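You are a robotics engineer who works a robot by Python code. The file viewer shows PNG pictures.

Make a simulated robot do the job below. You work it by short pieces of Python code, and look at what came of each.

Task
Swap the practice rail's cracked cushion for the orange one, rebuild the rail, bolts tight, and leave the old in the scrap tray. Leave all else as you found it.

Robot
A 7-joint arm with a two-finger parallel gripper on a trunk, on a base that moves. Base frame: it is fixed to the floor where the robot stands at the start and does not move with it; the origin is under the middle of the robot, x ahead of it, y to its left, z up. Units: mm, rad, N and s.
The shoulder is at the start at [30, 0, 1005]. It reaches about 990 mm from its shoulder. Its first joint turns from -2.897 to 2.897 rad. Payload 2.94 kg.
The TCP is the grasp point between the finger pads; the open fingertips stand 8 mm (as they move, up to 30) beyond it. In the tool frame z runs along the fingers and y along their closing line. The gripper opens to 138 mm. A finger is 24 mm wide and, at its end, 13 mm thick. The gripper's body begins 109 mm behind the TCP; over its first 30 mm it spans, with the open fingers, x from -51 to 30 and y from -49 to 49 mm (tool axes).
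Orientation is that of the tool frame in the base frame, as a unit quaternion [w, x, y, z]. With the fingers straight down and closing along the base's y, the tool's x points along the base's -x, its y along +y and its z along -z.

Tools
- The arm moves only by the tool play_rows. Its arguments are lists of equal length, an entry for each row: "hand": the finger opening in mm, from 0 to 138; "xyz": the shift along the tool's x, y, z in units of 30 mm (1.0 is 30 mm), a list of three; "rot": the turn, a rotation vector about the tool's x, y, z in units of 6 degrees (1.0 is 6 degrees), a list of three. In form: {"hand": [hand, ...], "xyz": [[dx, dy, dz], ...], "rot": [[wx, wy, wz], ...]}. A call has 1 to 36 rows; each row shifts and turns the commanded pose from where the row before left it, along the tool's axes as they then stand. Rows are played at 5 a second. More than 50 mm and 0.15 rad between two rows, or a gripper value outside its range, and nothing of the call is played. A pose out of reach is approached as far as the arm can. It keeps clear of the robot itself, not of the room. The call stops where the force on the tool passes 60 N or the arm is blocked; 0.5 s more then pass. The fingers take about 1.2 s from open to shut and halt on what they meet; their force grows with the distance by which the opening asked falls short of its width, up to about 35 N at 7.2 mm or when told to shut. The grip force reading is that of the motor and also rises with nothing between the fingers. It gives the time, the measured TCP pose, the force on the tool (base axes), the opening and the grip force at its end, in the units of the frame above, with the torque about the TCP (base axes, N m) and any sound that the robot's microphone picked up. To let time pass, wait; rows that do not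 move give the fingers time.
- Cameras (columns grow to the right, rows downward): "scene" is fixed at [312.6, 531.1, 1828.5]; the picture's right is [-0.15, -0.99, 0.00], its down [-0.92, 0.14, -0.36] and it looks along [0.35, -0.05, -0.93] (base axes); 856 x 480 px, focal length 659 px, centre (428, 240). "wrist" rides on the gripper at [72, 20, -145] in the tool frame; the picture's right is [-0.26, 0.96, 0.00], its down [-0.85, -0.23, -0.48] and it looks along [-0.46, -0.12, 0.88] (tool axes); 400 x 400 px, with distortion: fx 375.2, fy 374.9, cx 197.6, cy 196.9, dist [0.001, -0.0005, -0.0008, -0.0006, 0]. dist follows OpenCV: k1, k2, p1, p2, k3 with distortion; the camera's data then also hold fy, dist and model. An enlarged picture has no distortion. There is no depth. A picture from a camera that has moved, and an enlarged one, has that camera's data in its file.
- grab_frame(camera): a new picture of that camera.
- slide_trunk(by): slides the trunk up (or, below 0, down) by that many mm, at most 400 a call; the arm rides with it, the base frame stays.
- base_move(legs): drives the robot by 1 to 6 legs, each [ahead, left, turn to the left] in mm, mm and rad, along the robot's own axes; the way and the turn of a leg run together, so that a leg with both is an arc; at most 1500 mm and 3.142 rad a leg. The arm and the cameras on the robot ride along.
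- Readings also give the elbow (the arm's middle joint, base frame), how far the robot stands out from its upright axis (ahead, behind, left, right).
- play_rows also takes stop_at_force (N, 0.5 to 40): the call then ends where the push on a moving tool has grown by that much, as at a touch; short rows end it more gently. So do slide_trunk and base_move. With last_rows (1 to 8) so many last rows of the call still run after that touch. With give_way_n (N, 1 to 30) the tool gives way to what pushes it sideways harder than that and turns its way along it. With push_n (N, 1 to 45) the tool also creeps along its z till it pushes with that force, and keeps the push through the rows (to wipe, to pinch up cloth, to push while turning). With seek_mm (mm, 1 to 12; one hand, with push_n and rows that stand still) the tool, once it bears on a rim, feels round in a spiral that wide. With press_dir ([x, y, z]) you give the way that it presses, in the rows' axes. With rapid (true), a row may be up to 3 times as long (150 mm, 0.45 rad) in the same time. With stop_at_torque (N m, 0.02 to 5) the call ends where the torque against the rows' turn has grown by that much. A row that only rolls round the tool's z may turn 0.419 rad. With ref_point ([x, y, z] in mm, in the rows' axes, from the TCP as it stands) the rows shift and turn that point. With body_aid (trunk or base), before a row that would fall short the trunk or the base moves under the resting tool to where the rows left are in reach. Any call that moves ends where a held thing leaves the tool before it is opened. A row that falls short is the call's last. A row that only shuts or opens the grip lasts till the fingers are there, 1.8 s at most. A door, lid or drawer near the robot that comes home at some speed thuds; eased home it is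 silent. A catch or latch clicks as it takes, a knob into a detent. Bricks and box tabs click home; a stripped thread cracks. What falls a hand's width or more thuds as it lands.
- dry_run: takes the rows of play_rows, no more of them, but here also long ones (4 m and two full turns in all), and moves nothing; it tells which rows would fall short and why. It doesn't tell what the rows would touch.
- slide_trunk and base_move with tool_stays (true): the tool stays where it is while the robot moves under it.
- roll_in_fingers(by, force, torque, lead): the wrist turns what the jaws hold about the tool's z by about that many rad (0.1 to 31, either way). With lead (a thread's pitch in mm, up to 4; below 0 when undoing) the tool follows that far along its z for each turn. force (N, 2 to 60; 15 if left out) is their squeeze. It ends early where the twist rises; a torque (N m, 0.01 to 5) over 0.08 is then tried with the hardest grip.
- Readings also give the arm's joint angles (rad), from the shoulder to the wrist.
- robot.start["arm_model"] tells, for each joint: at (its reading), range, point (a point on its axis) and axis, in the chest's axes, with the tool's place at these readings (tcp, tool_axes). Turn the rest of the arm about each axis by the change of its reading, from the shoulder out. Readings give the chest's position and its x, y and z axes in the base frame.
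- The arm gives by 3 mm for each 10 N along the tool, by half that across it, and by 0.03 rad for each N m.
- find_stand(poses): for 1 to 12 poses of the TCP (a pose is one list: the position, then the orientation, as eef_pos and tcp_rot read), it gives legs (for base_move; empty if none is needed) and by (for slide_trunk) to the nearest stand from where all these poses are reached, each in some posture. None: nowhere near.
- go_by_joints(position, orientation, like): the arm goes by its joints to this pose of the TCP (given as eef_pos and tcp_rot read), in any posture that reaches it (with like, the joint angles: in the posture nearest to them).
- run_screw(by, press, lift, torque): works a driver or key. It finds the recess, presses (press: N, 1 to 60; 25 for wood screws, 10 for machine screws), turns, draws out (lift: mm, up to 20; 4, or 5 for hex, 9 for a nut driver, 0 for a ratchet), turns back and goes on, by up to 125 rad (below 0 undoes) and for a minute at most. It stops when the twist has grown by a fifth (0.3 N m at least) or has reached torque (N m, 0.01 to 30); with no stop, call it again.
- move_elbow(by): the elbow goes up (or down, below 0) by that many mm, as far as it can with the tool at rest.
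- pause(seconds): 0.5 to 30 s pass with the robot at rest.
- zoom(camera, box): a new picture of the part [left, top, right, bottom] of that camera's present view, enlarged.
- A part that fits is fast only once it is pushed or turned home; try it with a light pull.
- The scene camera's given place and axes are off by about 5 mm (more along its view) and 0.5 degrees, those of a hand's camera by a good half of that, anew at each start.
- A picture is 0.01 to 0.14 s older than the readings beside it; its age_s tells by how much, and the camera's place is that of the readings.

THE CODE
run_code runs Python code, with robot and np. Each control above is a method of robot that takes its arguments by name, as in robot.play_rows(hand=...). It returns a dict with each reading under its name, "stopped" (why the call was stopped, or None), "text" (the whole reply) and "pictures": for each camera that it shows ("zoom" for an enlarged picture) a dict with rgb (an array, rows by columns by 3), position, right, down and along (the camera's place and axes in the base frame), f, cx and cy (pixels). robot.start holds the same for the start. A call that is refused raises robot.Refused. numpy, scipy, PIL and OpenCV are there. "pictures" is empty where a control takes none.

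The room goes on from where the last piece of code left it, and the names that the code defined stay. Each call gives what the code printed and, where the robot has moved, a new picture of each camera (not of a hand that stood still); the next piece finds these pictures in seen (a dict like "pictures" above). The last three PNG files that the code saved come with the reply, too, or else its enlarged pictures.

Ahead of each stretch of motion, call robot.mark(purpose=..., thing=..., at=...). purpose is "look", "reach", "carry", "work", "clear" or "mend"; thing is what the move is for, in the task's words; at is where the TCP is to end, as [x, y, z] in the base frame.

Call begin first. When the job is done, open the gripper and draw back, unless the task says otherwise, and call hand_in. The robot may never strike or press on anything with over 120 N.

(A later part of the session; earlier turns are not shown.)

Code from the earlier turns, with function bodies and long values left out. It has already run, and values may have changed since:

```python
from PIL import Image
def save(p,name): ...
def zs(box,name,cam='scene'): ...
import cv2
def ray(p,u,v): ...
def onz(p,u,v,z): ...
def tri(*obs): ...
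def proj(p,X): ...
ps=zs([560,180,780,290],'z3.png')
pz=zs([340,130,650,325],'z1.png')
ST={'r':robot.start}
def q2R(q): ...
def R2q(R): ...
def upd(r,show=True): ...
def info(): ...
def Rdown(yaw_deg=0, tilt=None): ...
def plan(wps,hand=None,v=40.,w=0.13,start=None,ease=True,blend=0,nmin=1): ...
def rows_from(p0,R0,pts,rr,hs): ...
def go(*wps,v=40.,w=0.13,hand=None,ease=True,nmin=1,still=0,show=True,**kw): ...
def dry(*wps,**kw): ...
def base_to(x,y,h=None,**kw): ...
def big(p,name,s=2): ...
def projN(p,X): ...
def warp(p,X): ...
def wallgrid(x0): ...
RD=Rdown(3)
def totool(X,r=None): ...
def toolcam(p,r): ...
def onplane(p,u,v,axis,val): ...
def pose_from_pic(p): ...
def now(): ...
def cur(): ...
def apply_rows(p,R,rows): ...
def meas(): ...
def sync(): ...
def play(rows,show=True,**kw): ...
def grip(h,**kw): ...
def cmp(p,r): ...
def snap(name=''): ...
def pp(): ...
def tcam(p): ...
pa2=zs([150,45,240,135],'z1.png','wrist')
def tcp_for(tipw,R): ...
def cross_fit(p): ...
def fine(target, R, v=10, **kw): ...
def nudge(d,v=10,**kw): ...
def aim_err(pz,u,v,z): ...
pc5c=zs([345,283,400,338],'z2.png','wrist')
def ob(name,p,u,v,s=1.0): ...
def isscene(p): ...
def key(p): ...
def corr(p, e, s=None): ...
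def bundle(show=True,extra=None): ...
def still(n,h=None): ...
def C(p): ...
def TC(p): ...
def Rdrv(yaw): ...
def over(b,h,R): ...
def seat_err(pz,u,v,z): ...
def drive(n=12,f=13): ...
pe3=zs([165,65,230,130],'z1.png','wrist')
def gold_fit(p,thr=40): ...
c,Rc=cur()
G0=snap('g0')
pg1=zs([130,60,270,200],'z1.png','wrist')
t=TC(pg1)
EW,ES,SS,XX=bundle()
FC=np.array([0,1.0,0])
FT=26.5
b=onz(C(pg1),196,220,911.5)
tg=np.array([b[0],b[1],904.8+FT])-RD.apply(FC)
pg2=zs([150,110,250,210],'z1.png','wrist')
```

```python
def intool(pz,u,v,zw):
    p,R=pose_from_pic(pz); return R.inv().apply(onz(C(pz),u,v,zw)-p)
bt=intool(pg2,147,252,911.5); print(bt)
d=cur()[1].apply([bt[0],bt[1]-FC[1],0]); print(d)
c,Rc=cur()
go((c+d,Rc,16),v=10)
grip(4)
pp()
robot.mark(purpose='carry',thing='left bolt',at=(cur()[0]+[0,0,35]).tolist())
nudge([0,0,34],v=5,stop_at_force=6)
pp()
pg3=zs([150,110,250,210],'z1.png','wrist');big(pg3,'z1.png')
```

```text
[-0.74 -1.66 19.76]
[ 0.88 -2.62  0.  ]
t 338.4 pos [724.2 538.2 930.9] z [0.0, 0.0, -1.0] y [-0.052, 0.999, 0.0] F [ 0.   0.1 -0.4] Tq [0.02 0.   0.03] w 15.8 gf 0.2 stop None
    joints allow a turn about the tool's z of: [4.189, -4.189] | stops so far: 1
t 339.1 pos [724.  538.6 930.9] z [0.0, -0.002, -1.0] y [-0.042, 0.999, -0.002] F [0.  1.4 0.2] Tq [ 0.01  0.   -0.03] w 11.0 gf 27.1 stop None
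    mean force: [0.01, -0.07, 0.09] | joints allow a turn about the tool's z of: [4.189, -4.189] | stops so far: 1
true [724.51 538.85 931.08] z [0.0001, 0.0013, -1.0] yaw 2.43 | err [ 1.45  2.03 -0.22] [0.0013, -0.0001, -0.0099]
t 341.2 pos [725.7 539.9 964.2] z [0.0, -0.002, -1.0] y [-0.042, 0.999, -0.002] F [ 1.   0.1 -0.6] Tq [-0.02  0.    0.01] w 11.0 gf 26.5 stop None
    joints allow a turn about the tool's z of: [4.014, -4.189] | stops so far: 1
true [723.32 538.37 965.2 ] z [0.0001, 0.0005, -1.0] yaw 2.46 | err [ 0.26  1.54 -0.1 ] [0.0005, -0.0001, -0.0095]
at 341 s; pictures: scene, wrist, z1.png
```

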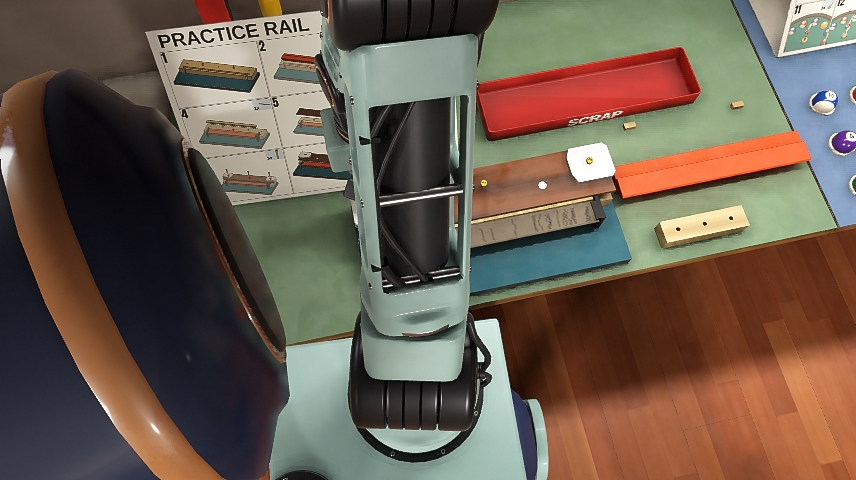

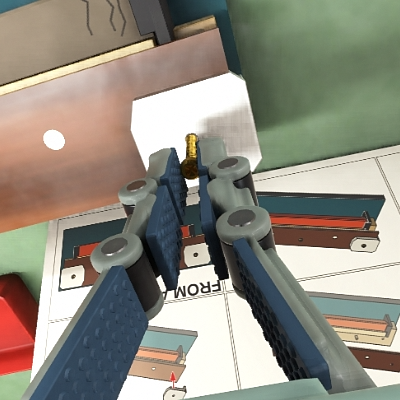

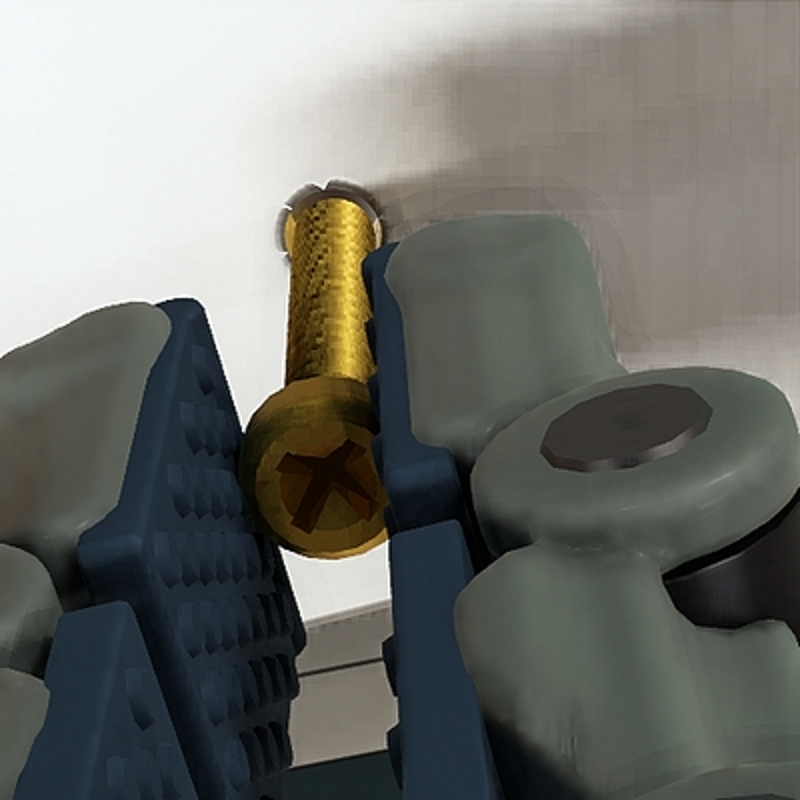

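```python
nudge([0,0,22],v=12)
pp()
pg4=zs([150,100,250,200],'z1.png','wrist');big(pg4,'z1.png')
```

```text
t 342.4 pos [725.4 539.  987.2] z [0.0, 0.0, -1.0] y [-0.046, 0.999, 0.0] F [-0.4 -0.1  0.5] Tq [ 0.04 -0.01  0.01] w 11.0 gf 26.9 stop None
    joints allow a turn about the tool's z of: [4.014, -4.189] | stops so far: 1
true [724.76 539.93 986.31] z [0.0002, 0.0001, -1.0] yaw 2.55 | err [ 1.7   3.1  -0.99] [0.0002, -0.0002, -0.0079]
at 342 s; pictures: scene, wrist, z1.png
```

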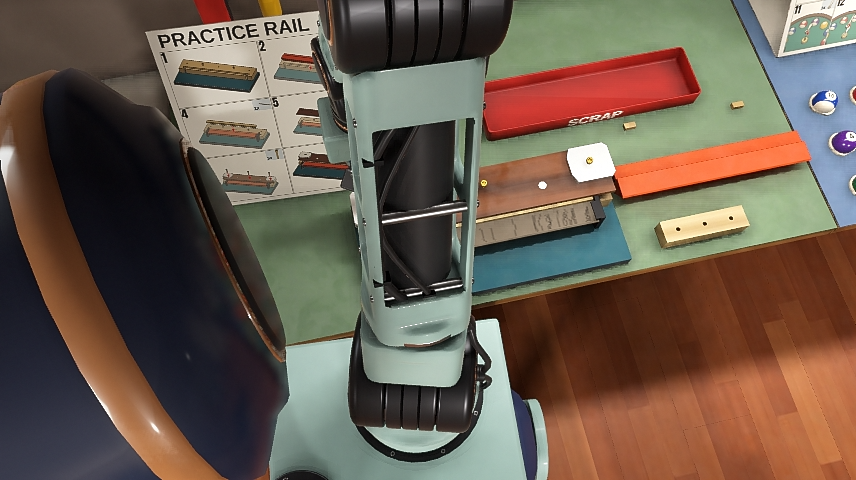

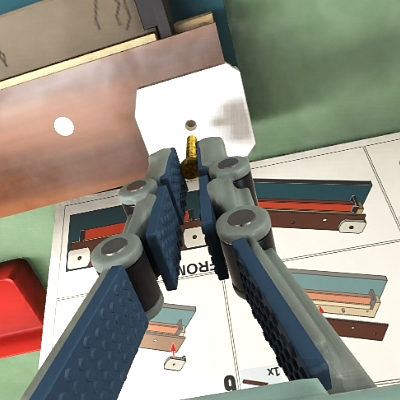

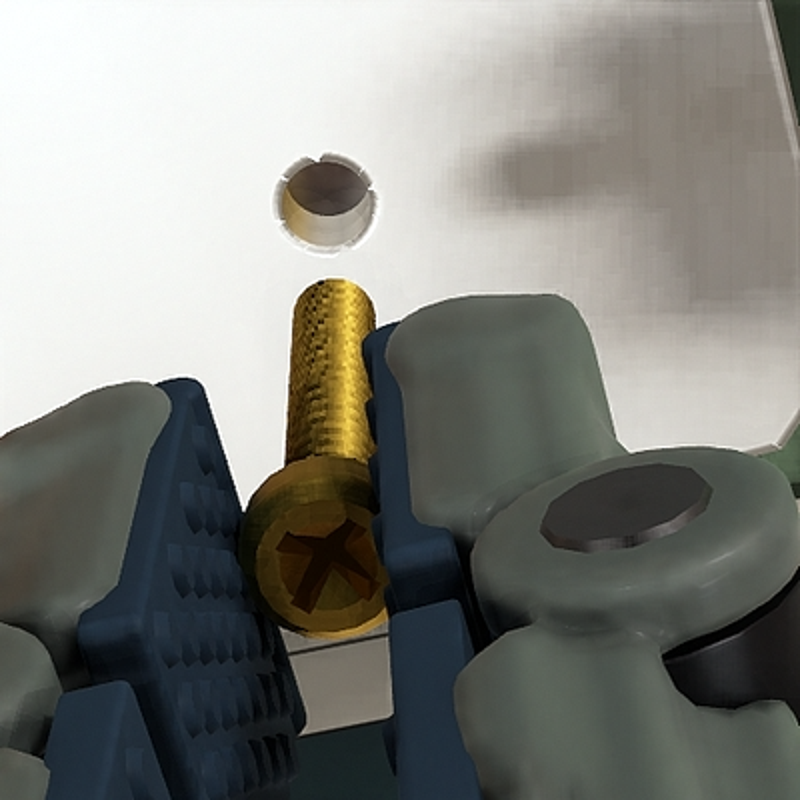

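```python
t=TC(pg4); hd=onz(t,325/2,568/2,19.7); print(hd)
for z in (52,55,58,61,64): print(z,onz(t,334/2,319/2,z))
print('plate hole',onz(C(pg4),327/2,204/2,903.2))
H1=XX['h1'].copy();H2=XX['h2'].copy();H3=onz(C(ps),666,174,850.0)+(H2-onz(C(ps),563,195,850.0)); print(H1,H2,H3)
```

```text
[-0.19  0.43 19.7 ]
52 [ 3.73  1.51 52.  ]
55 [ 2.69  1.18 55.  ]
58 [ 1.66  0.85 58.  ]
61 [ 0.63  0.52 61.  ]
64 [-0.4   0.19 64.  ]
plate hole [722.49 539.87 903.2 ]
[633.17  67.51 850.29] [636.84  22.2  849.51] [639.72 -22.9  849.51]
at 342 s; pictures: none, as the robot has not moved
```

```python
BEND=np.array([-0.2,0.3,63.3])
def bolt_over(h,dz,R=None):
    R=R or RD; return np.array(h)+[0,0,dz]-R.apply(BEND)
ST['cmd']=(ST['cmd'][0]+[1.0,2.4,0],ST['cmd'][1])
robot.mark(purpose='carry',thing='left bolt',at=bolt_over(H1,14).tolist())
go(([700,470,1003],RD),([645,130,990],RD),(bolt_over(H1,30),RD),(bolt_over(H1,14),RD),still=1)
pp()
ph1=zs([150,100,250,200],'z1.png','wrist');big(ph1,'z1.png');Hh1=snap('h1')
```

```text
t 345.8 pos [632.4  67.2 927.2] z [0.0, -0.002, -1.0] y [-0.046, 0.999, -0.002] F [ 0.   0.5 -0.8] Tq [-0.01 -0.01  0.01] w 11.0 gf 26.7 stop None
    joints allow a turn about the tool's z of: [4.887, -2.618] | stops so far: 1
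true [632.29  66.93 927.34] z [-0.0009, -0.0004, -1.0] yaw 2.53 | err [-0.7  -0.27 -0.25] [-0.0004, 0.0009, -0.0082]
at 346 s; pictures: scene, wrist, z1.png
```

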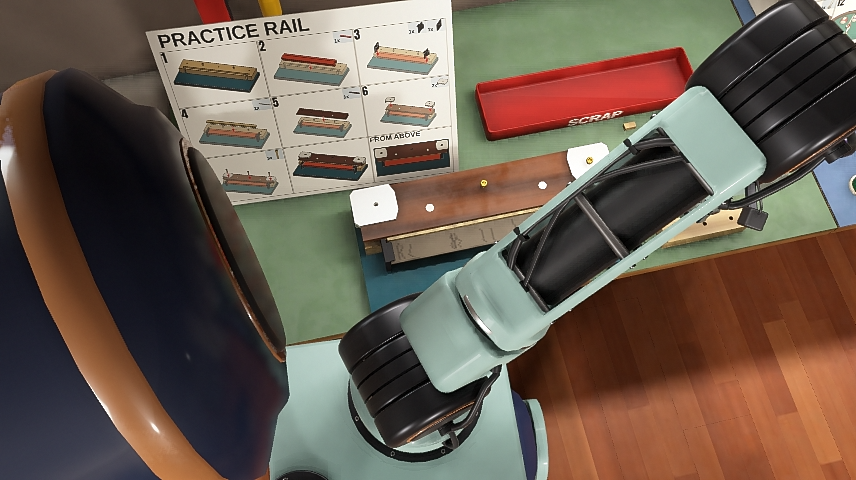

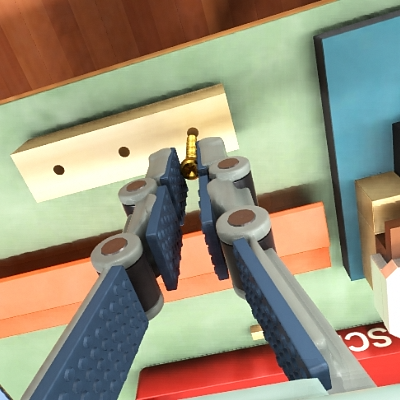

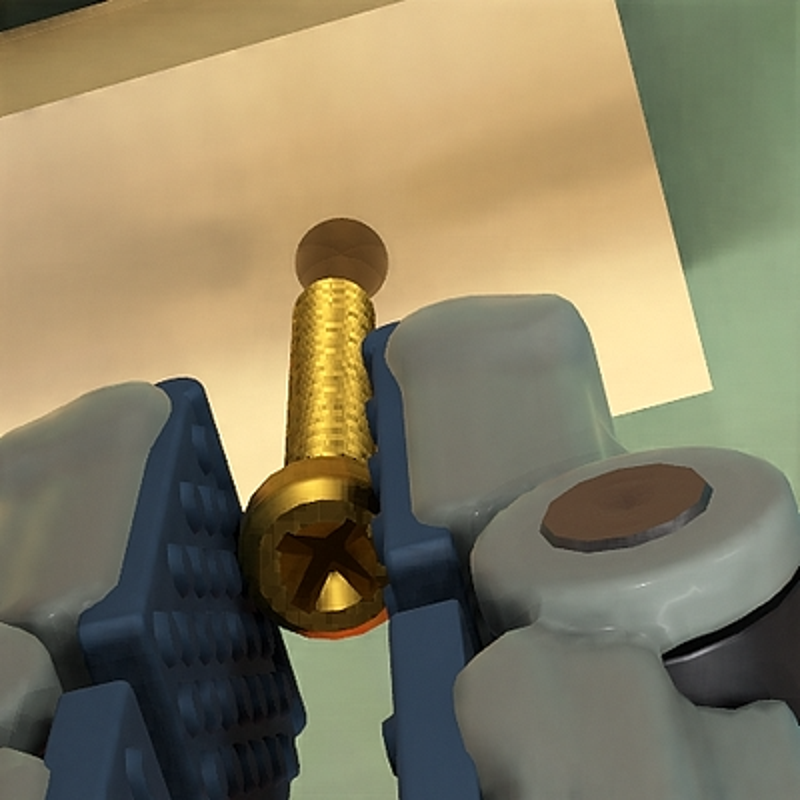

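```python
def dark_center(p,thr=0.75,near=None):
    g=cv2.GaussianBlur(p['rgb'].astype(np.float32).mean(2),(0,0),1.0); m=(g<np.median(g)*thr).astype(np.uint8)
    n,lab,st,cen=cv2.connectedComponentsWithStats(m); near=np.array(near if near is not None else (200,200))
    ks=[k for k in range(1,n) if st[k,4]>300]; k=min(ks,key=lambda k:np.linalg.norm(cen[k]-near)); return cen[k],st[k]
q2=zs([104,132,144,172],'z2.png','wrist');q3=zs([39,150,79,190],'z3.png','wrist')
c2,c3=dark_center(q2)[0],dark_center(q3)[0]; print(c2,c3)
ob('h1',ph1,171,130.5);ob('h2',q2,*c2);ob('h3',q3,*c3);ob('h3',ps,666,174)
print(onz(C(ph1),171,130.5,850),onz(C(q2),*c2,850),onz(C(q3),*c3,850))
ht=intool(ph1,171,130.5,850.2);print(ht)
def bolt_err(pz,u,v,zw):
    p,R=pose_from_pic(pz); return onz(C(pz),u,v,zw)-(p+R.apply(BEND))
e=bolt_err(ph1,171,130.5,850.2);print(e)
nudge([e[0],e[1],e[2]+4],v=5,still=1)
pp()
ph2=zs([165,110,215,160],'z1.png','wrist');big(ph2,'z1.png')
```

```text
[200.32 197.98] [198.21 198.54]
[632.81  67.47 850.  ] [635.94  22.31 850.  ] [639.03 -22.8  850.  ]
[-0.55  0.56 77.14]
[  0.33   0.27 -13.84]
t 346.9 pos [629.7  68.4 918.1] z [0.0, -0.002, -1.0] y [-0.042, 0.999, -0.002] F [-0.6  0.2 -0.5] Tq [ 0.01  0.02 -0.01] w 11.0 gf 27.5 stop None
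    joints allow a turn about the tool's z of: [5.061, -2.618] | stops so far: 1
true [629.43  67.27 917.29] z [-0.0012, 0.0012, -1.0] yaw 2.46 | err [-3.88 -0.21 -0.45] [0.0012, 0.0012, -0.0095]
at 347 s; pictures: scene, wrist, z2.png, z3.png, z1.png
```

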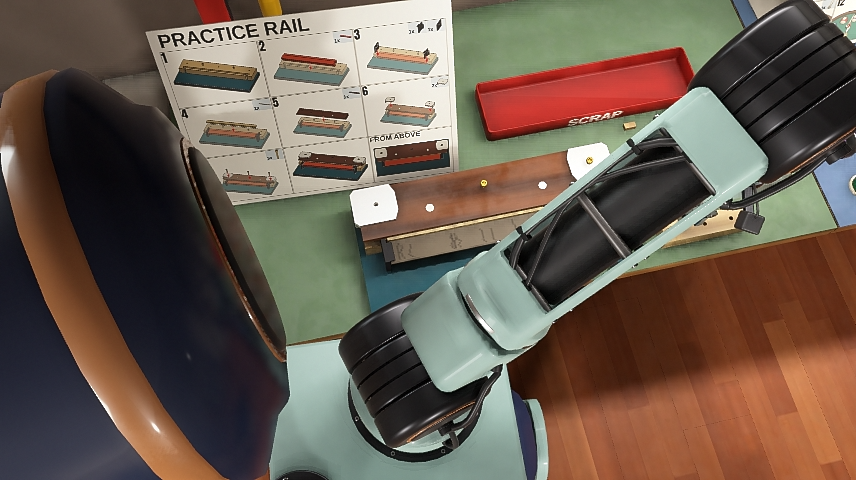

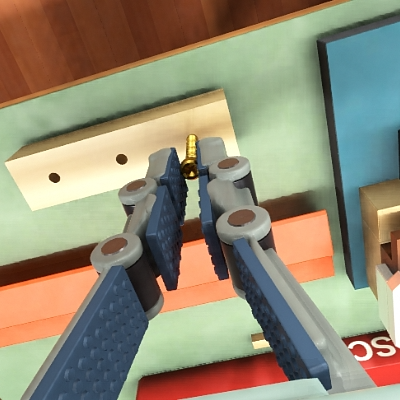

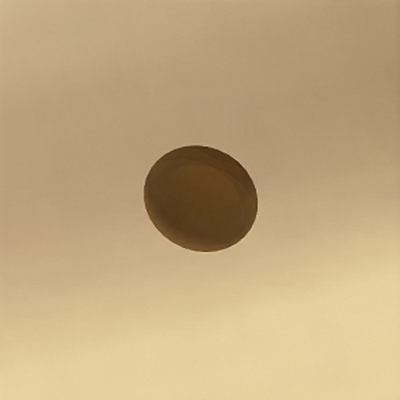

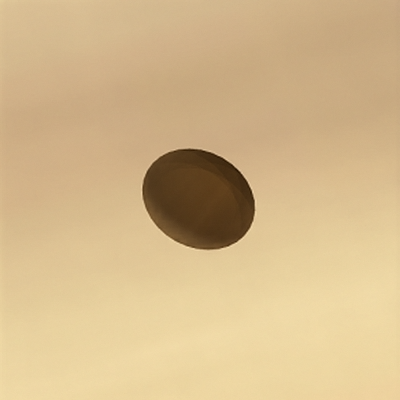

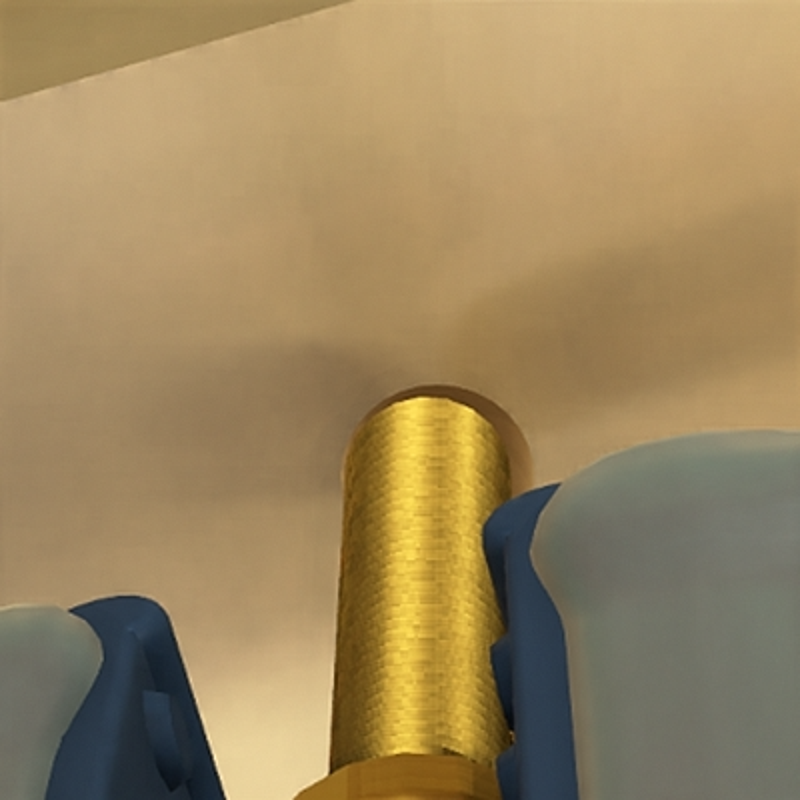

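```python
e=bolt_err(ph2,218,239,850.2);print(e)
c,Rc=cur()
go((c+[e[0],e[1],-1.5],Rc),(c+[e[0],e[1],-36],Rc),v=2.5,stop_at_force=2.5)
p,R=pp();print('end',p+R.apply(BEND))
ph3=zs([150,100,250,200],'z1.png','wrist');big(ph3,'z1.png')
```

```text
[ 1.33 -0.11 -3.79]
t 350.7 pos [633.   67.4 887.3] z [0.0, -0.002, -1.0] y [-0.042, 0.999, -0.002] F [0.2 0.5 0.2] Tq [ 0.03  0.02 -0.02] w 11.0 gf 27.0 stop stopped in row 16: the force on the tool changed by as much as was asked; the commanded pose now lies on the row's line, as far along as the tool got
    joints allow a turn about the tool's z of: [5.061, -2.618] | stops so far: 1 | stopped in row 16: the force on the tool changed by as much as was asked; the commanded pose now lies on the row's line, as far along as the tool got
true [632.55  68.08 888.01] z [-0.0013, 0.0002, -1.0] yaw 2.58 | err [0. 0. 0.] [0.0, 0.0, 0.0]
end [632.66  68.4  824.7 ]
at 351 s; pictures: scene, wrist, z1.png
```

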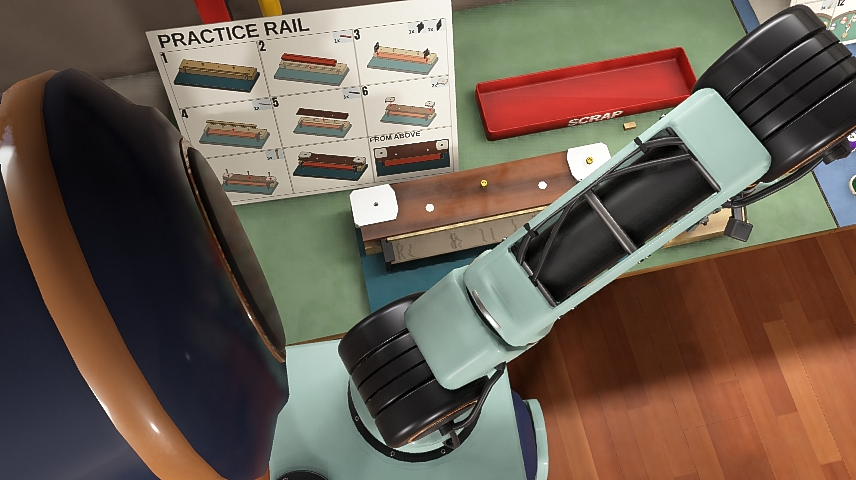

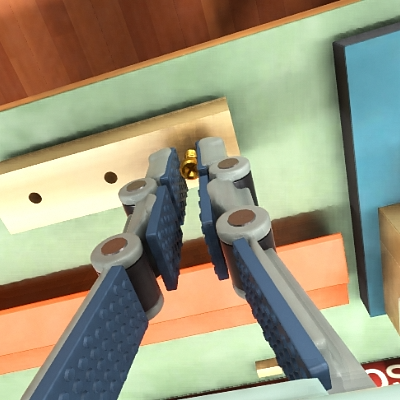

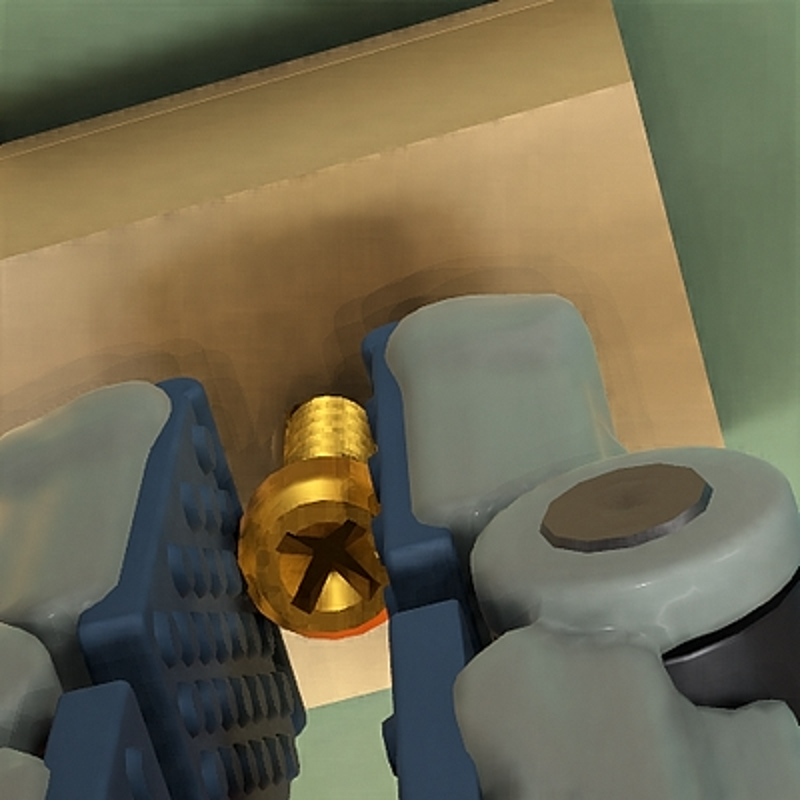

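```python
PARK={'b1':now()}
robot.mark(purpose='clear',thing='left bolt',at=(cur()[0]+[0,0,30]).tolist())
grip(22)
bm=XX['bM']; tg=np.array([bm[0],bm[1],923.2])-RD.apply(FC)
robot.mark(purpose='reach',thing='middle bolt',at=tg.tolist())
c,Rc=cur()
go((c+[0,0,35],RD),([660,140,960],RD),(tg+[-8,-30,40],RD),(tg+[0,0,17],RD),still=1)
pp()
pi1=zs([150,100,250,200],'z1.png','wrist');big(pi1,'z1.png')
```

```text
t 351.2 pos [633.   67.5 887.3] z [0.0, -0.002, -1.0] y [-0.042, 0.999, -0.002] F [-0.2 -0.1 -0.2] Tq [ 0.   -0.01 -0.01] w 21.4 gf 0.1 stop None
    mean force: [-0.24, 0.23, 0.25] | joints allow a turn about the tool's z of: [5.061, -2.618] | stops so far: 1
t 354.0 pos [733.9 369.  941.8] z [-0.002, -0.0, -1.0] y [-0.052, 0.999, 0.0] F [ 0.2 -0.5  0. ] Tq [0.05 0.   0.  ] w 21.4 gf 0.0 stop None
    joints allow a turn about the tool's z of: [4.538, -3.491] | stops so far: 1
true [733.72 370.68 939.74] z [-0.0008, 0.0001, -1.0] yaw 2.91 | err [-0.15  1.82 -0.46] [0.0001, 0.0008, -0.0015]
at 354 s; pictures: scene, wrist, z1.png
```

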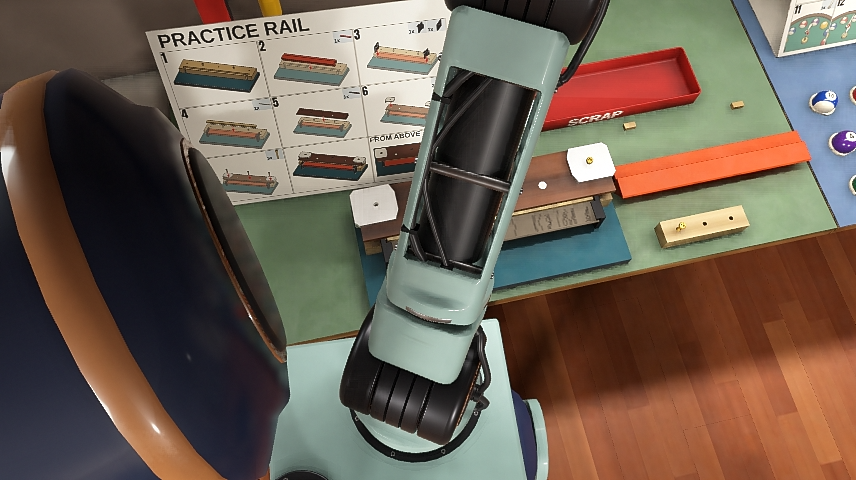

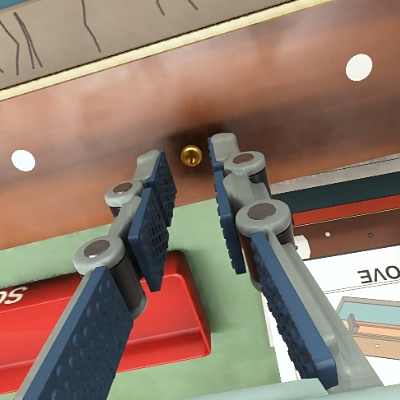

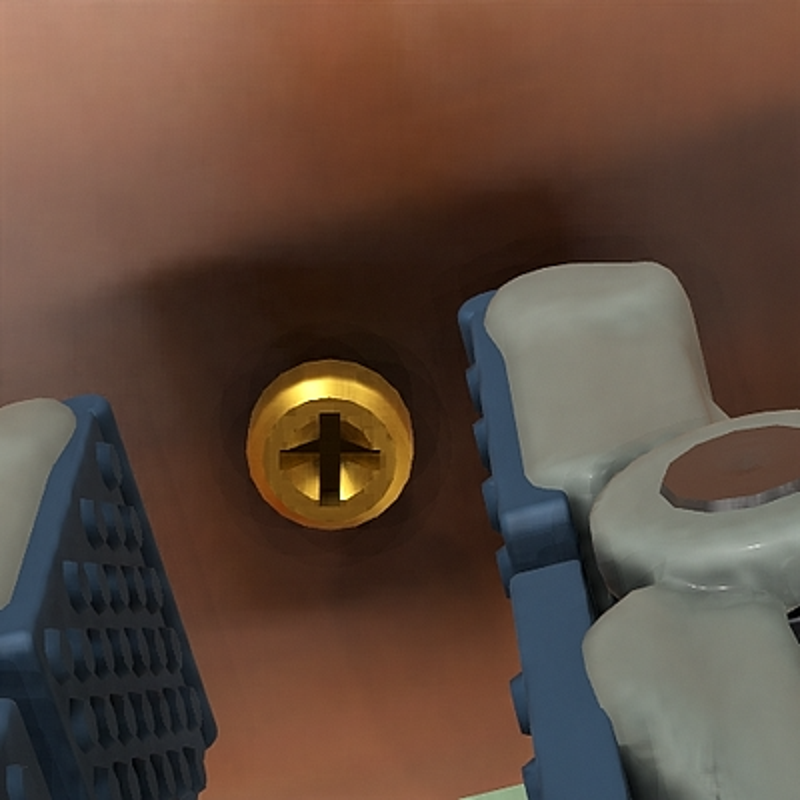

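```python
def white_center(p,near=(200,200)):
    im=p['rgb'].astype(np.float32); g=im.min(2); m=(g>(g.max()+np.median(g))/2).astype(np.uint8)
    n,lab,st,cen=cv2.connectedComponentsWithStats(m); ks=[k for k in range(1,n) if st[k,4]>500]; k=min(ks,key=lambda k:np.linalg.norm(cen[k]-np.array(near))); return cen[k],st[k]
qa=robot.zoom(camera='wrist',box=[334,42,384,92])['pictures']['zoom'];qb=robot.zoom(camera='wrist',box=[0,136,50,186])['pictures']['zoom']
ca,cb=white_center(qa),white_center(qb);print(ca,cb)
ob('dL',qa,*ca[0]);ob('dR',qb,*cb[0]);ob('dL',pz,267.5,191);ob('dR',pz,544.5,135.5)
print('dots',onz(C(qa),*ca[0],895.1),onz(C(qb),*cb[0],895.1))
FC=np.array([0,0.5,0])
def pick_bolt(pz_,u,v,ztop,name,lift=56):
    bt=intool(pz_,u,v,ztop); print('in tool',bt)
    c,Rc=cur(); d=Rc.apply([bt[0],bt[1]-FC[1],bt[2]-19.7])
    go((c+d*[1,1,0.4],Rc,20),(c+d,Rc,18),v=5,stop_at_force=3)
    grip(4)
    robot.mark(purpose='carry',thing=name,at=(cur()[0]+[0,0,lift]).tolist())
    r=nudge([0,0,lift],v=5,stop_at_force=6)
    pp(); return r
pick_bolt(pi1,165,229.5,903.6,'middle bolt')
pi2=zs([150,100,250,200],'z1.png','wrist');big(pi2,'z1.png')
```

```text
(array([199.29, 202.75]), array([   95,    96,   209,   214, 34278], dtype=int32)) (array([186.07, 194.4 ]), array([   94,   111,   185,   168, 23931], dtype=int32))
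dots [707.89 459.55 895.1 ] [720.03 280.31 895.1 ]
in tool [ 0.03  0.51 36.14]
t 355.3 pos [733.5 367.7 922.6] z [0.0, 0.0, -1.0] y [-0.052, 0.999, 0.0] F [-0.8 -1.1  1.2] Tq [-0.05  0.01 -0.01] w 18.9 gf 0.2 stop None
    joints allow a turn about the tool's z of: [4.538, -3.491] | stops so far: 1
t 356.4 pos [732.7 368.7 922.3] z [0.0, 0.0, -1.0] y [-0.052, 0.999, 0.0] F [-0.2  1.  -0.1] Tq [0.03 0.03 0.  ] w 10.4 gf 28.3 stop None
    mean force: [0.05, 0.47, 0.98] | joints allow a turn about the tool's z of: [4.538, -3.491] | stops so far: 1
t 359.5 pos [734.2 368.6 978.6] z [0.0, 0.0, -1.0] y [-0.052, 0.999, 0.0] F [-0.1  0.6 -0.7] Tq [-0.01  0.01 -0.01] w 10.4 gf 28.0 stop None
    joints allow a turn about the tool's z of: [4.538, -3.491] | stops so far: 1
true [732.32 369.67 977.99] z [0.0004, 0.0024, -1.0] yaw 3.03 | err [-1.51  0.81 -1.77] [0.0024, -0.0004, 0.0005]
at 360 s; pictures: scene, wrist, z1.png
```

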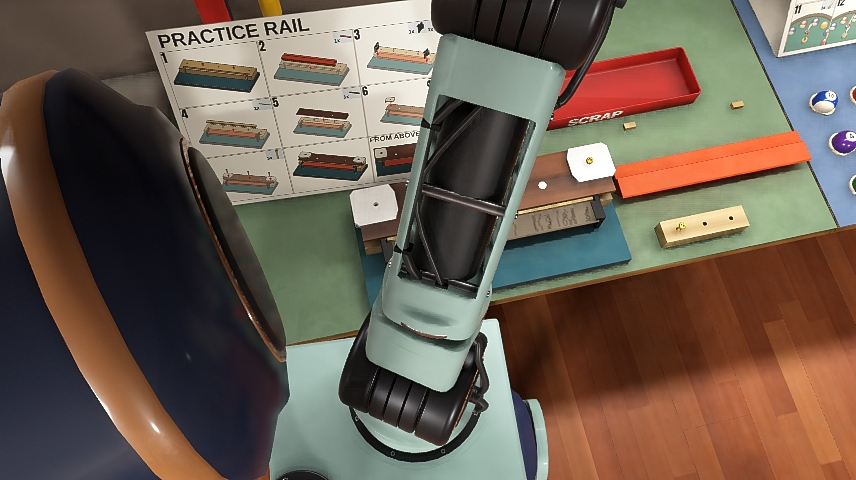

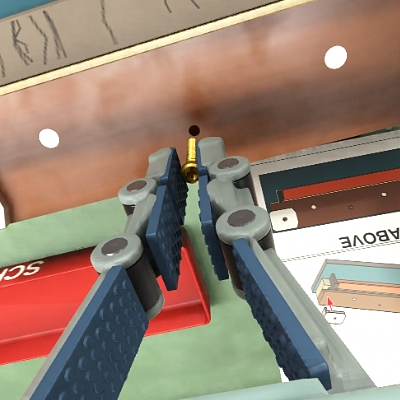

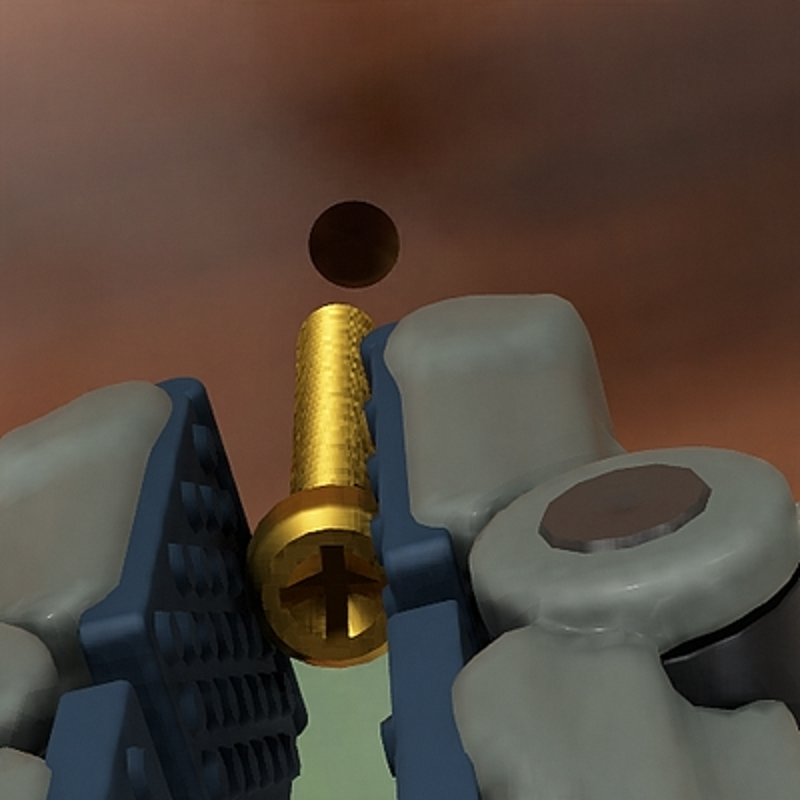

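```python
t=TC(pi2); hd=onz(t,333/2,595/2,19.2); BEND=onz(t,339/2,344/2,62.8); print(hd,BEND)
print('cap hole',onz(C(pi2),177,122,895.1))
H1=np.array([632.8,67.5,850.]);H2=np.array([635.9,22.3,850.]);H3=np.array([639.0,-22.8,850.])
robot.mark(purpose='carry',thing='middle bolt',at=bolt_over(H2,10).tolist())
go(([705,310,995],RD),([645,70,975],RD),(bolt_over(H2,24),RD),(bolt_over(H2,10),RD),still=1)
pp()
pj1=zs([165,105,215,155],'z1.png','wrist');big(pj1,'z1.png')
```

```text
[-1.81  0.49 19.2 ] [-1.93  0.16 62.8 ]
cap hole [733.61 371.19 895.1 ]
t 362.3 pos [633.   20.7 917.8] z [0.0, 0.0, -1.0] y [-0.052, 0.999, 0.0] F [ 0.4 -0.4 -1.5] Tq [ 0.    0.   -0.01] w 10.4 gf 28.7 stop None
    joints allow a turn about the tool's z of: [4.887, -2.443] | stops so far: 1
true [633.64  19.52 918.46] z [-0.0, 0.0021, -1.0] yaw 2.94 | err [-0.34 -2.52 -4.34] [0.0021, 0.0, -0.001]
at 362 s; pictures: scene, wrist, z1.png
```

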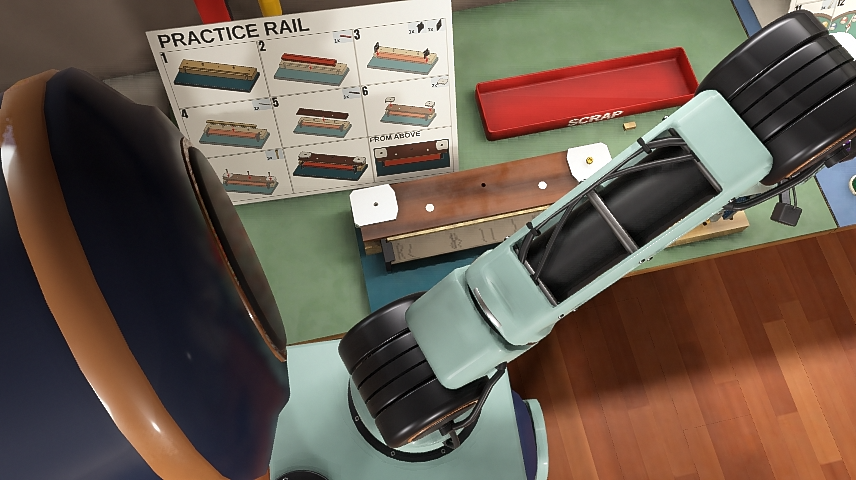

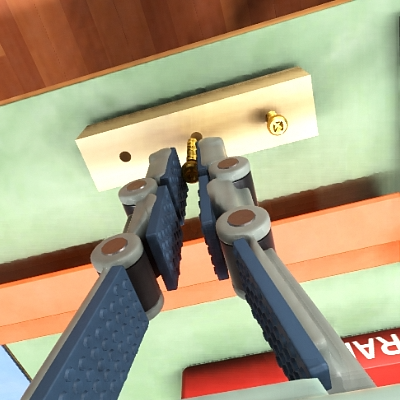

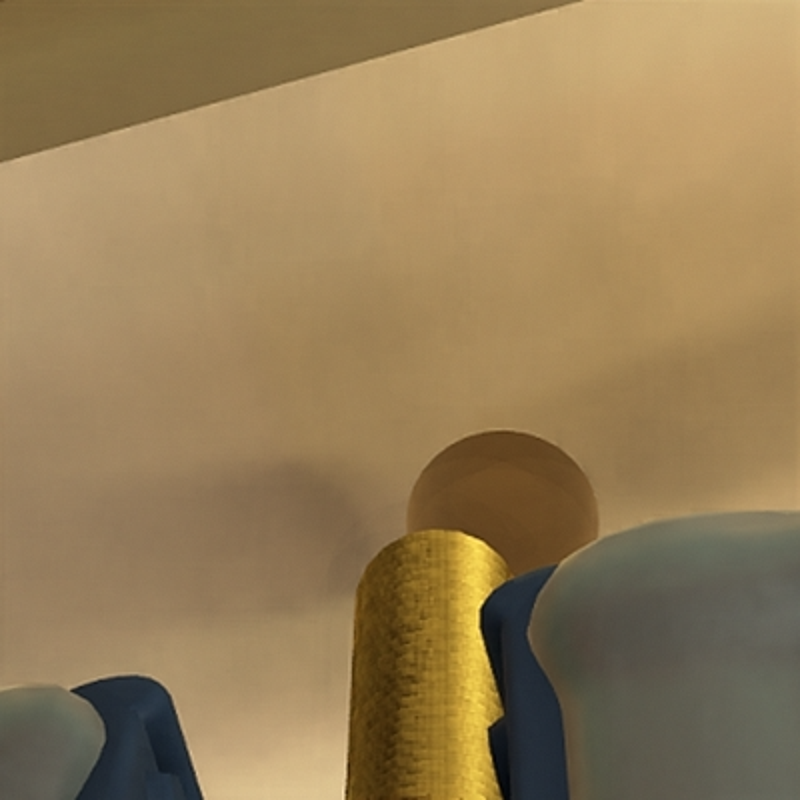

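```python
print(bolt_err(pj1,503/2,524/2,850))
upd(robot.pause(seconds=1.0)); pp()
pj2=zs([165,105,215,155],'z1.png','wrist');big(pj2,'z1.png')
```

```text
[-0.73  2.55 -5.66]
t 363.3 pos [634.7  21.4 918.4] z [0.0, 0.0, -1.0] y [-0.052, 0.999, 0.0] F [ 0.   0.3 -0.5] Tq [-0.01  0.    0.  ] w 10.4 gf 28.0 stop None
    mean force: [-0.07, -0.13, 0.01] | stops so far: 1
true [634.23  20.56 918.09] z [-0.0002, 0.0, -1.0] yaw 2.98 | err [ 0.25 -1.48 -4.71] [0.0, 0.0002, -0.0003]
at 363 s; pictures: scene, wrist, z1.png
```

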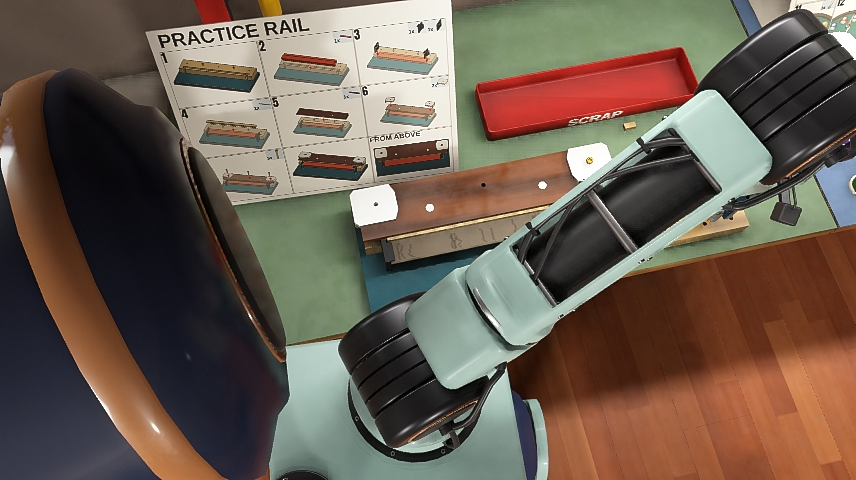

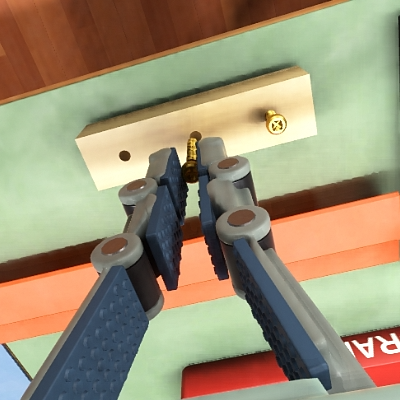

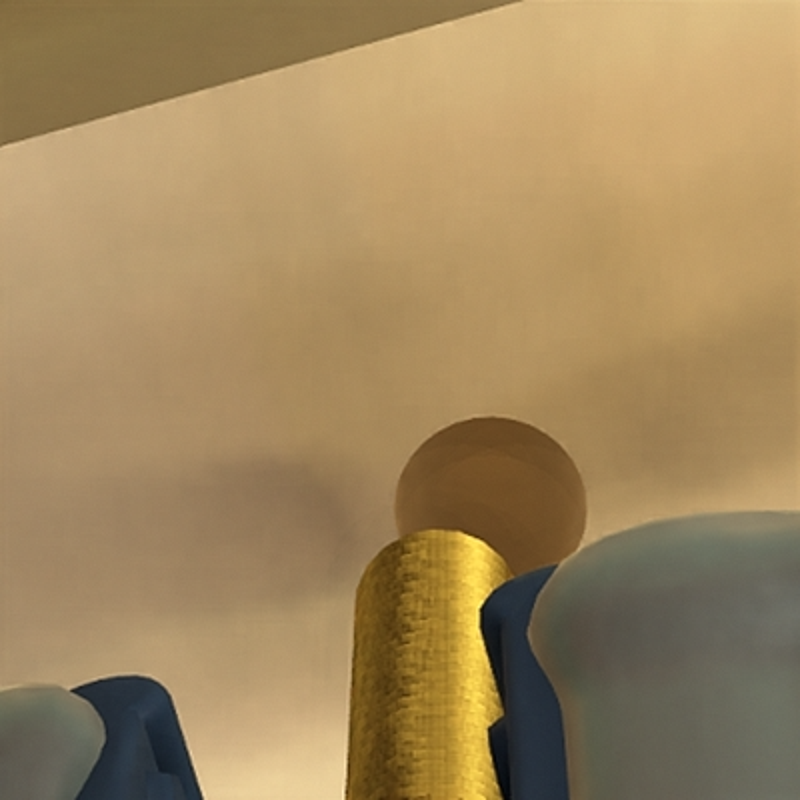

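```python
e=bolt_err(pj2,490/2,510/2,850);print(e)
def insert_bolt(e,depth=32,f=2.5):
    c,Rc=cur()
    r=go((c+[e[0],e[1],e[2]+3.5],Rc),(c+[e[0],e[1],e[2]+1],Rc),(c+[e[0],e[1],e[2]-depth],Rc),v=2.5,stop_at_force=f)
    p,R=now();print('end',p+R.apply(BEND)); return p+R.apply(BEND)
en=insert_bolt(e)
pj3=zs([150,100,250,200],'z1.png','wrist');big(pj3,'z1.png')
```

```text
[-1.51  2.21 -5.29]
t 365.2 pos [633.5  23.7 911.3] z [0.0, 0.0, -1.0] y [-0.052, 0.999, 0.0] F [-0.2 -0.6  0.3] Tq [0.   0.05 0.01] w 10.4 gf 27.9 stop stopped in row 7: the force on the tool changed by as much as was asked; the commanded pose now lies on the row's line, as far along as the tool got
    joints allow a turn about the tool's z of: [4.887, -2.443] | stops so far: 1 | stopped in row 7: the force on the tool changed by as much as was asked; the commanded pose now lies on the row's line, as far along as the tool got
end [634.17  22.63 847.1 ]
at 365 s; pictures: scene, wrist, z1.png
```

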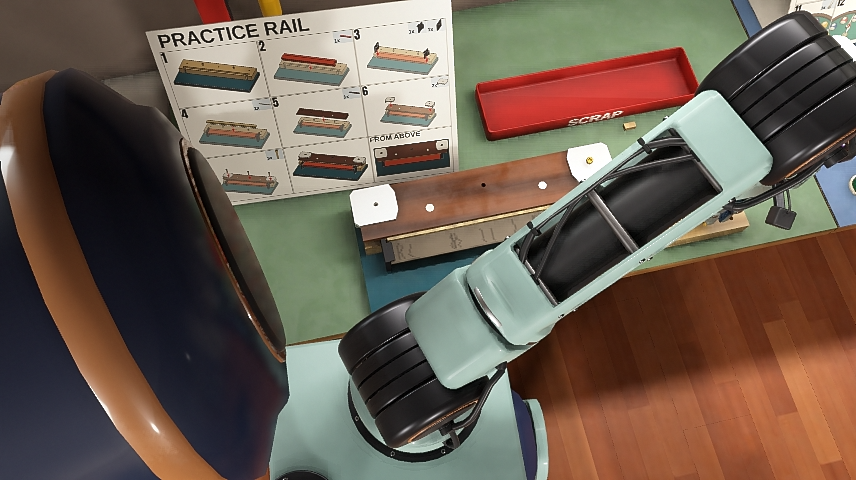

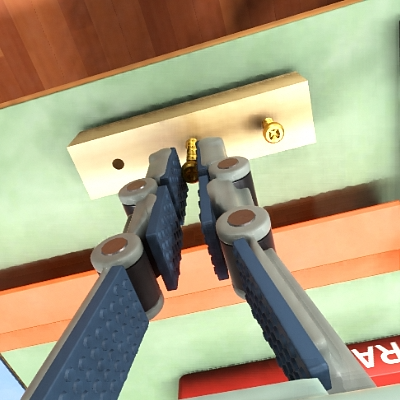

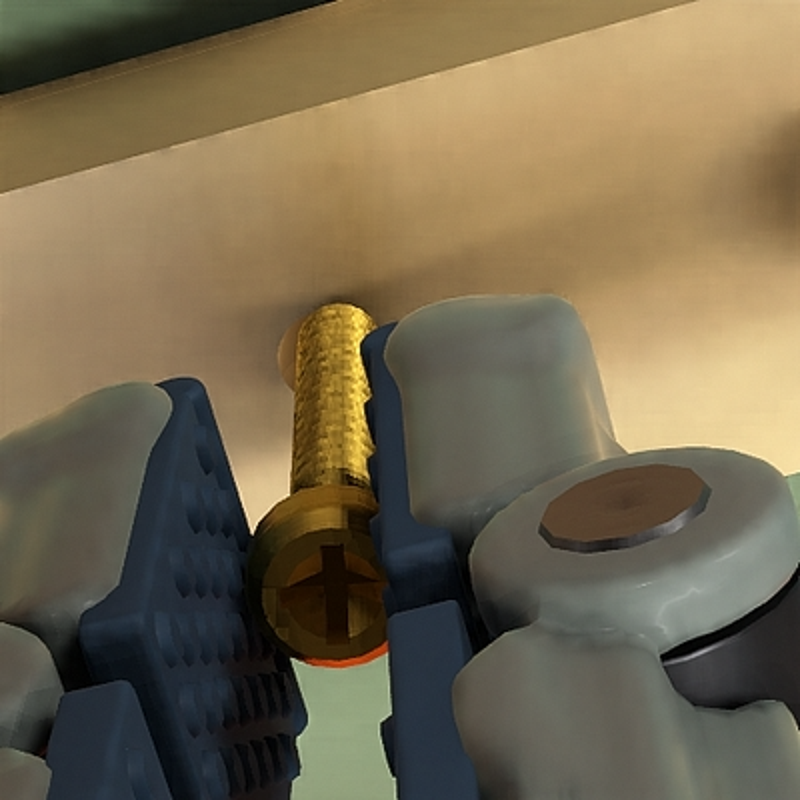

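```python
t=TC(pj3); a=onz(t,339/2,344/2,62); h=onz(t,327/2,357/2,62); d=cur()[1].apply(h-a); print(d)
BEND=a; HZ=848.5
c,Rc=cur()
go((c+[d[0],d[1],1.0],Rc),v=2.5)
c,Rc=cur()
go((c+[0,0,-31],Rc),v=2.5,stop_at_force=2.5)
p,R=pp();print('end',p+R.apply(BEND))
pj4=zs([150,100,250,200],'z1.png','wrist');big(pj4,'z1.png')
```

```text
[ 0.8  -1.07  0.  ]
t 365.6 pos [634.7  22.6 911.7] z [0.0, 0.0, -1.0] y [-0.052, 0.999, 0.0] F [ 0.1 -0.3 -0.4] Tq [ 0.02 -0.01 -0.03] w 10.4 gf 28.6 stop None
    joints allow a turn about the tool's z of: [4.887, -2.443] | stops so far: 1
t 366.6 pos [633.6  23.2 910.9] z [0.0, 0.0, -1.0] y [-0.052, 0.999, 0.0] F [ 0.5 -0.5  0.2] Tq [-0.05  0.01  0.01] w 10.4 gf 27.9 stop stopped in row 3: the force on the tool changed by as much as was asked; the commanded pose now lies on the row's line, as far along as the tool got
    joints allow a turn about the tool's z of: [4.887, -2.443] | stops so far: 1 | stopped in row 3: the force on the tool changed by as much as was asked; the commanded pose now lies on the row's line, as far along as the tool got
true [632.14  22.31 909.88] z [-0.0002, 0.0, -1.0] yaw 3.02 | err [0. 0. 0.] [0.0, 0.0, 0.0]
end [633.76  22.65 847.88]
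at 367 s; pictures: scene, wrist, z1.png
```

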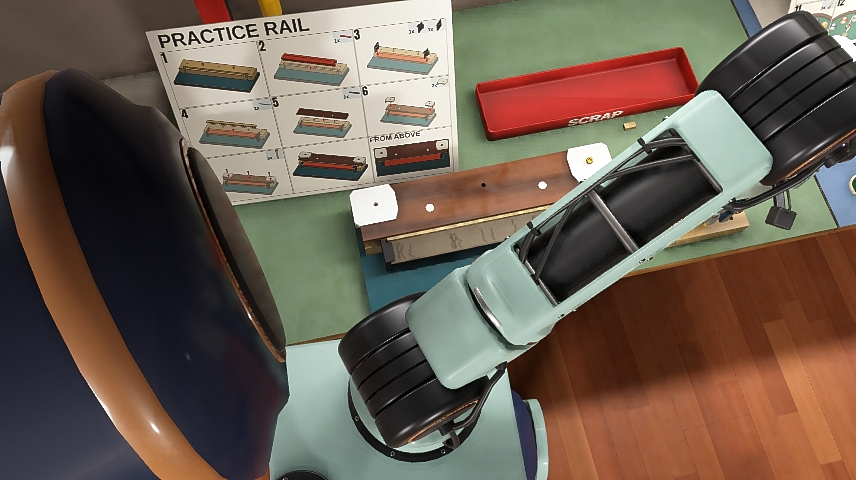

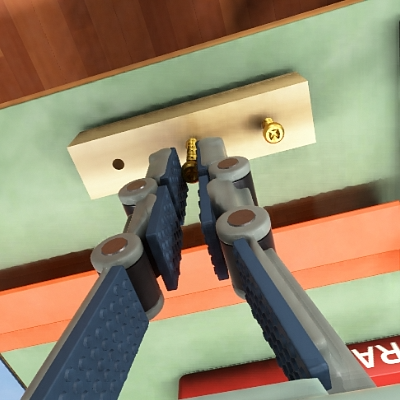

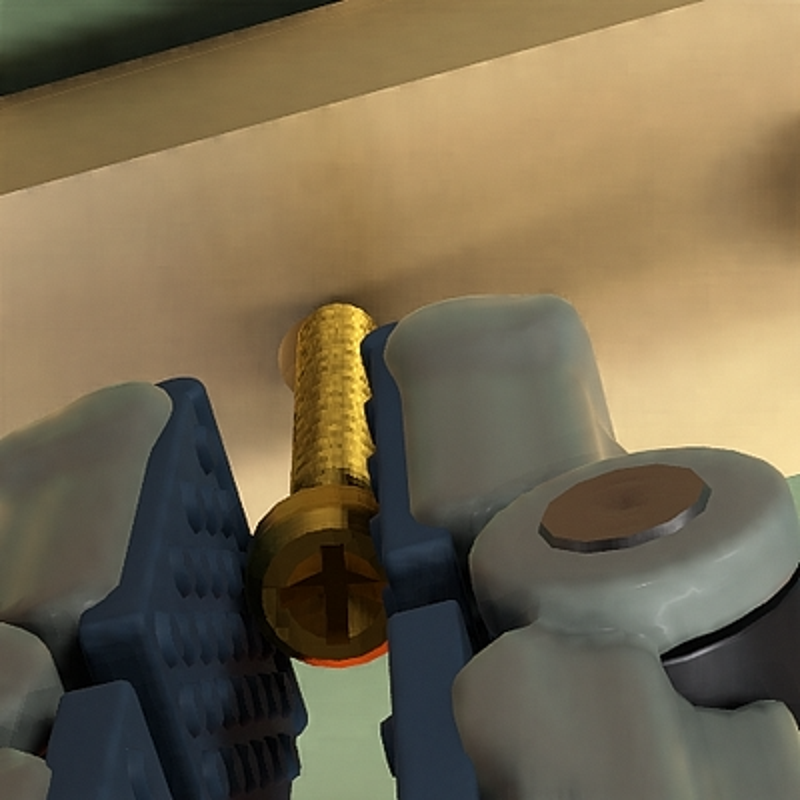

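```python
c,Rc=cur()
rows=plan([(c+[d[0]*1.3,d[1]*1.3,0],Rc)],nmin=3,ease=False)
for i in range(3): rows['hand'].append(4);rows['xyz'].append([0,0,0]);rows['rot'].append([0,0,0])
play(rows,push_n=2)
p,R=pp();print('end',p+R.apply(BEND))
pj4=zs([150,100,250,200],'z1.png','wrist');big(pj4,'z1.png')
```

```text
t 368.2 pos [634.9  21.6 908.1] z [0.0, 0.0, -1.0] y [-0.052, 0.999, 0.0] F [-0.9 -0.1 -0.4] Tq [ 0.01 -0.02  0.02] w 10.4 gf 28.5 stop None
    mean force: [-0.1, 0.18, -0.45] | joints allow a turn about the tool's z of: [4.887, -2.443] | stops so far: 1
true [633.83  22.05 907.5 ] z [-0.001, 0.0013, -1.0] yaw 3.06 | err [0. 0. 0.] [0.0, 0.0, 0.0]
end [635.4   22.48 845.5 ]
at 368 s; pictures: scene, wrist, z1.png
```

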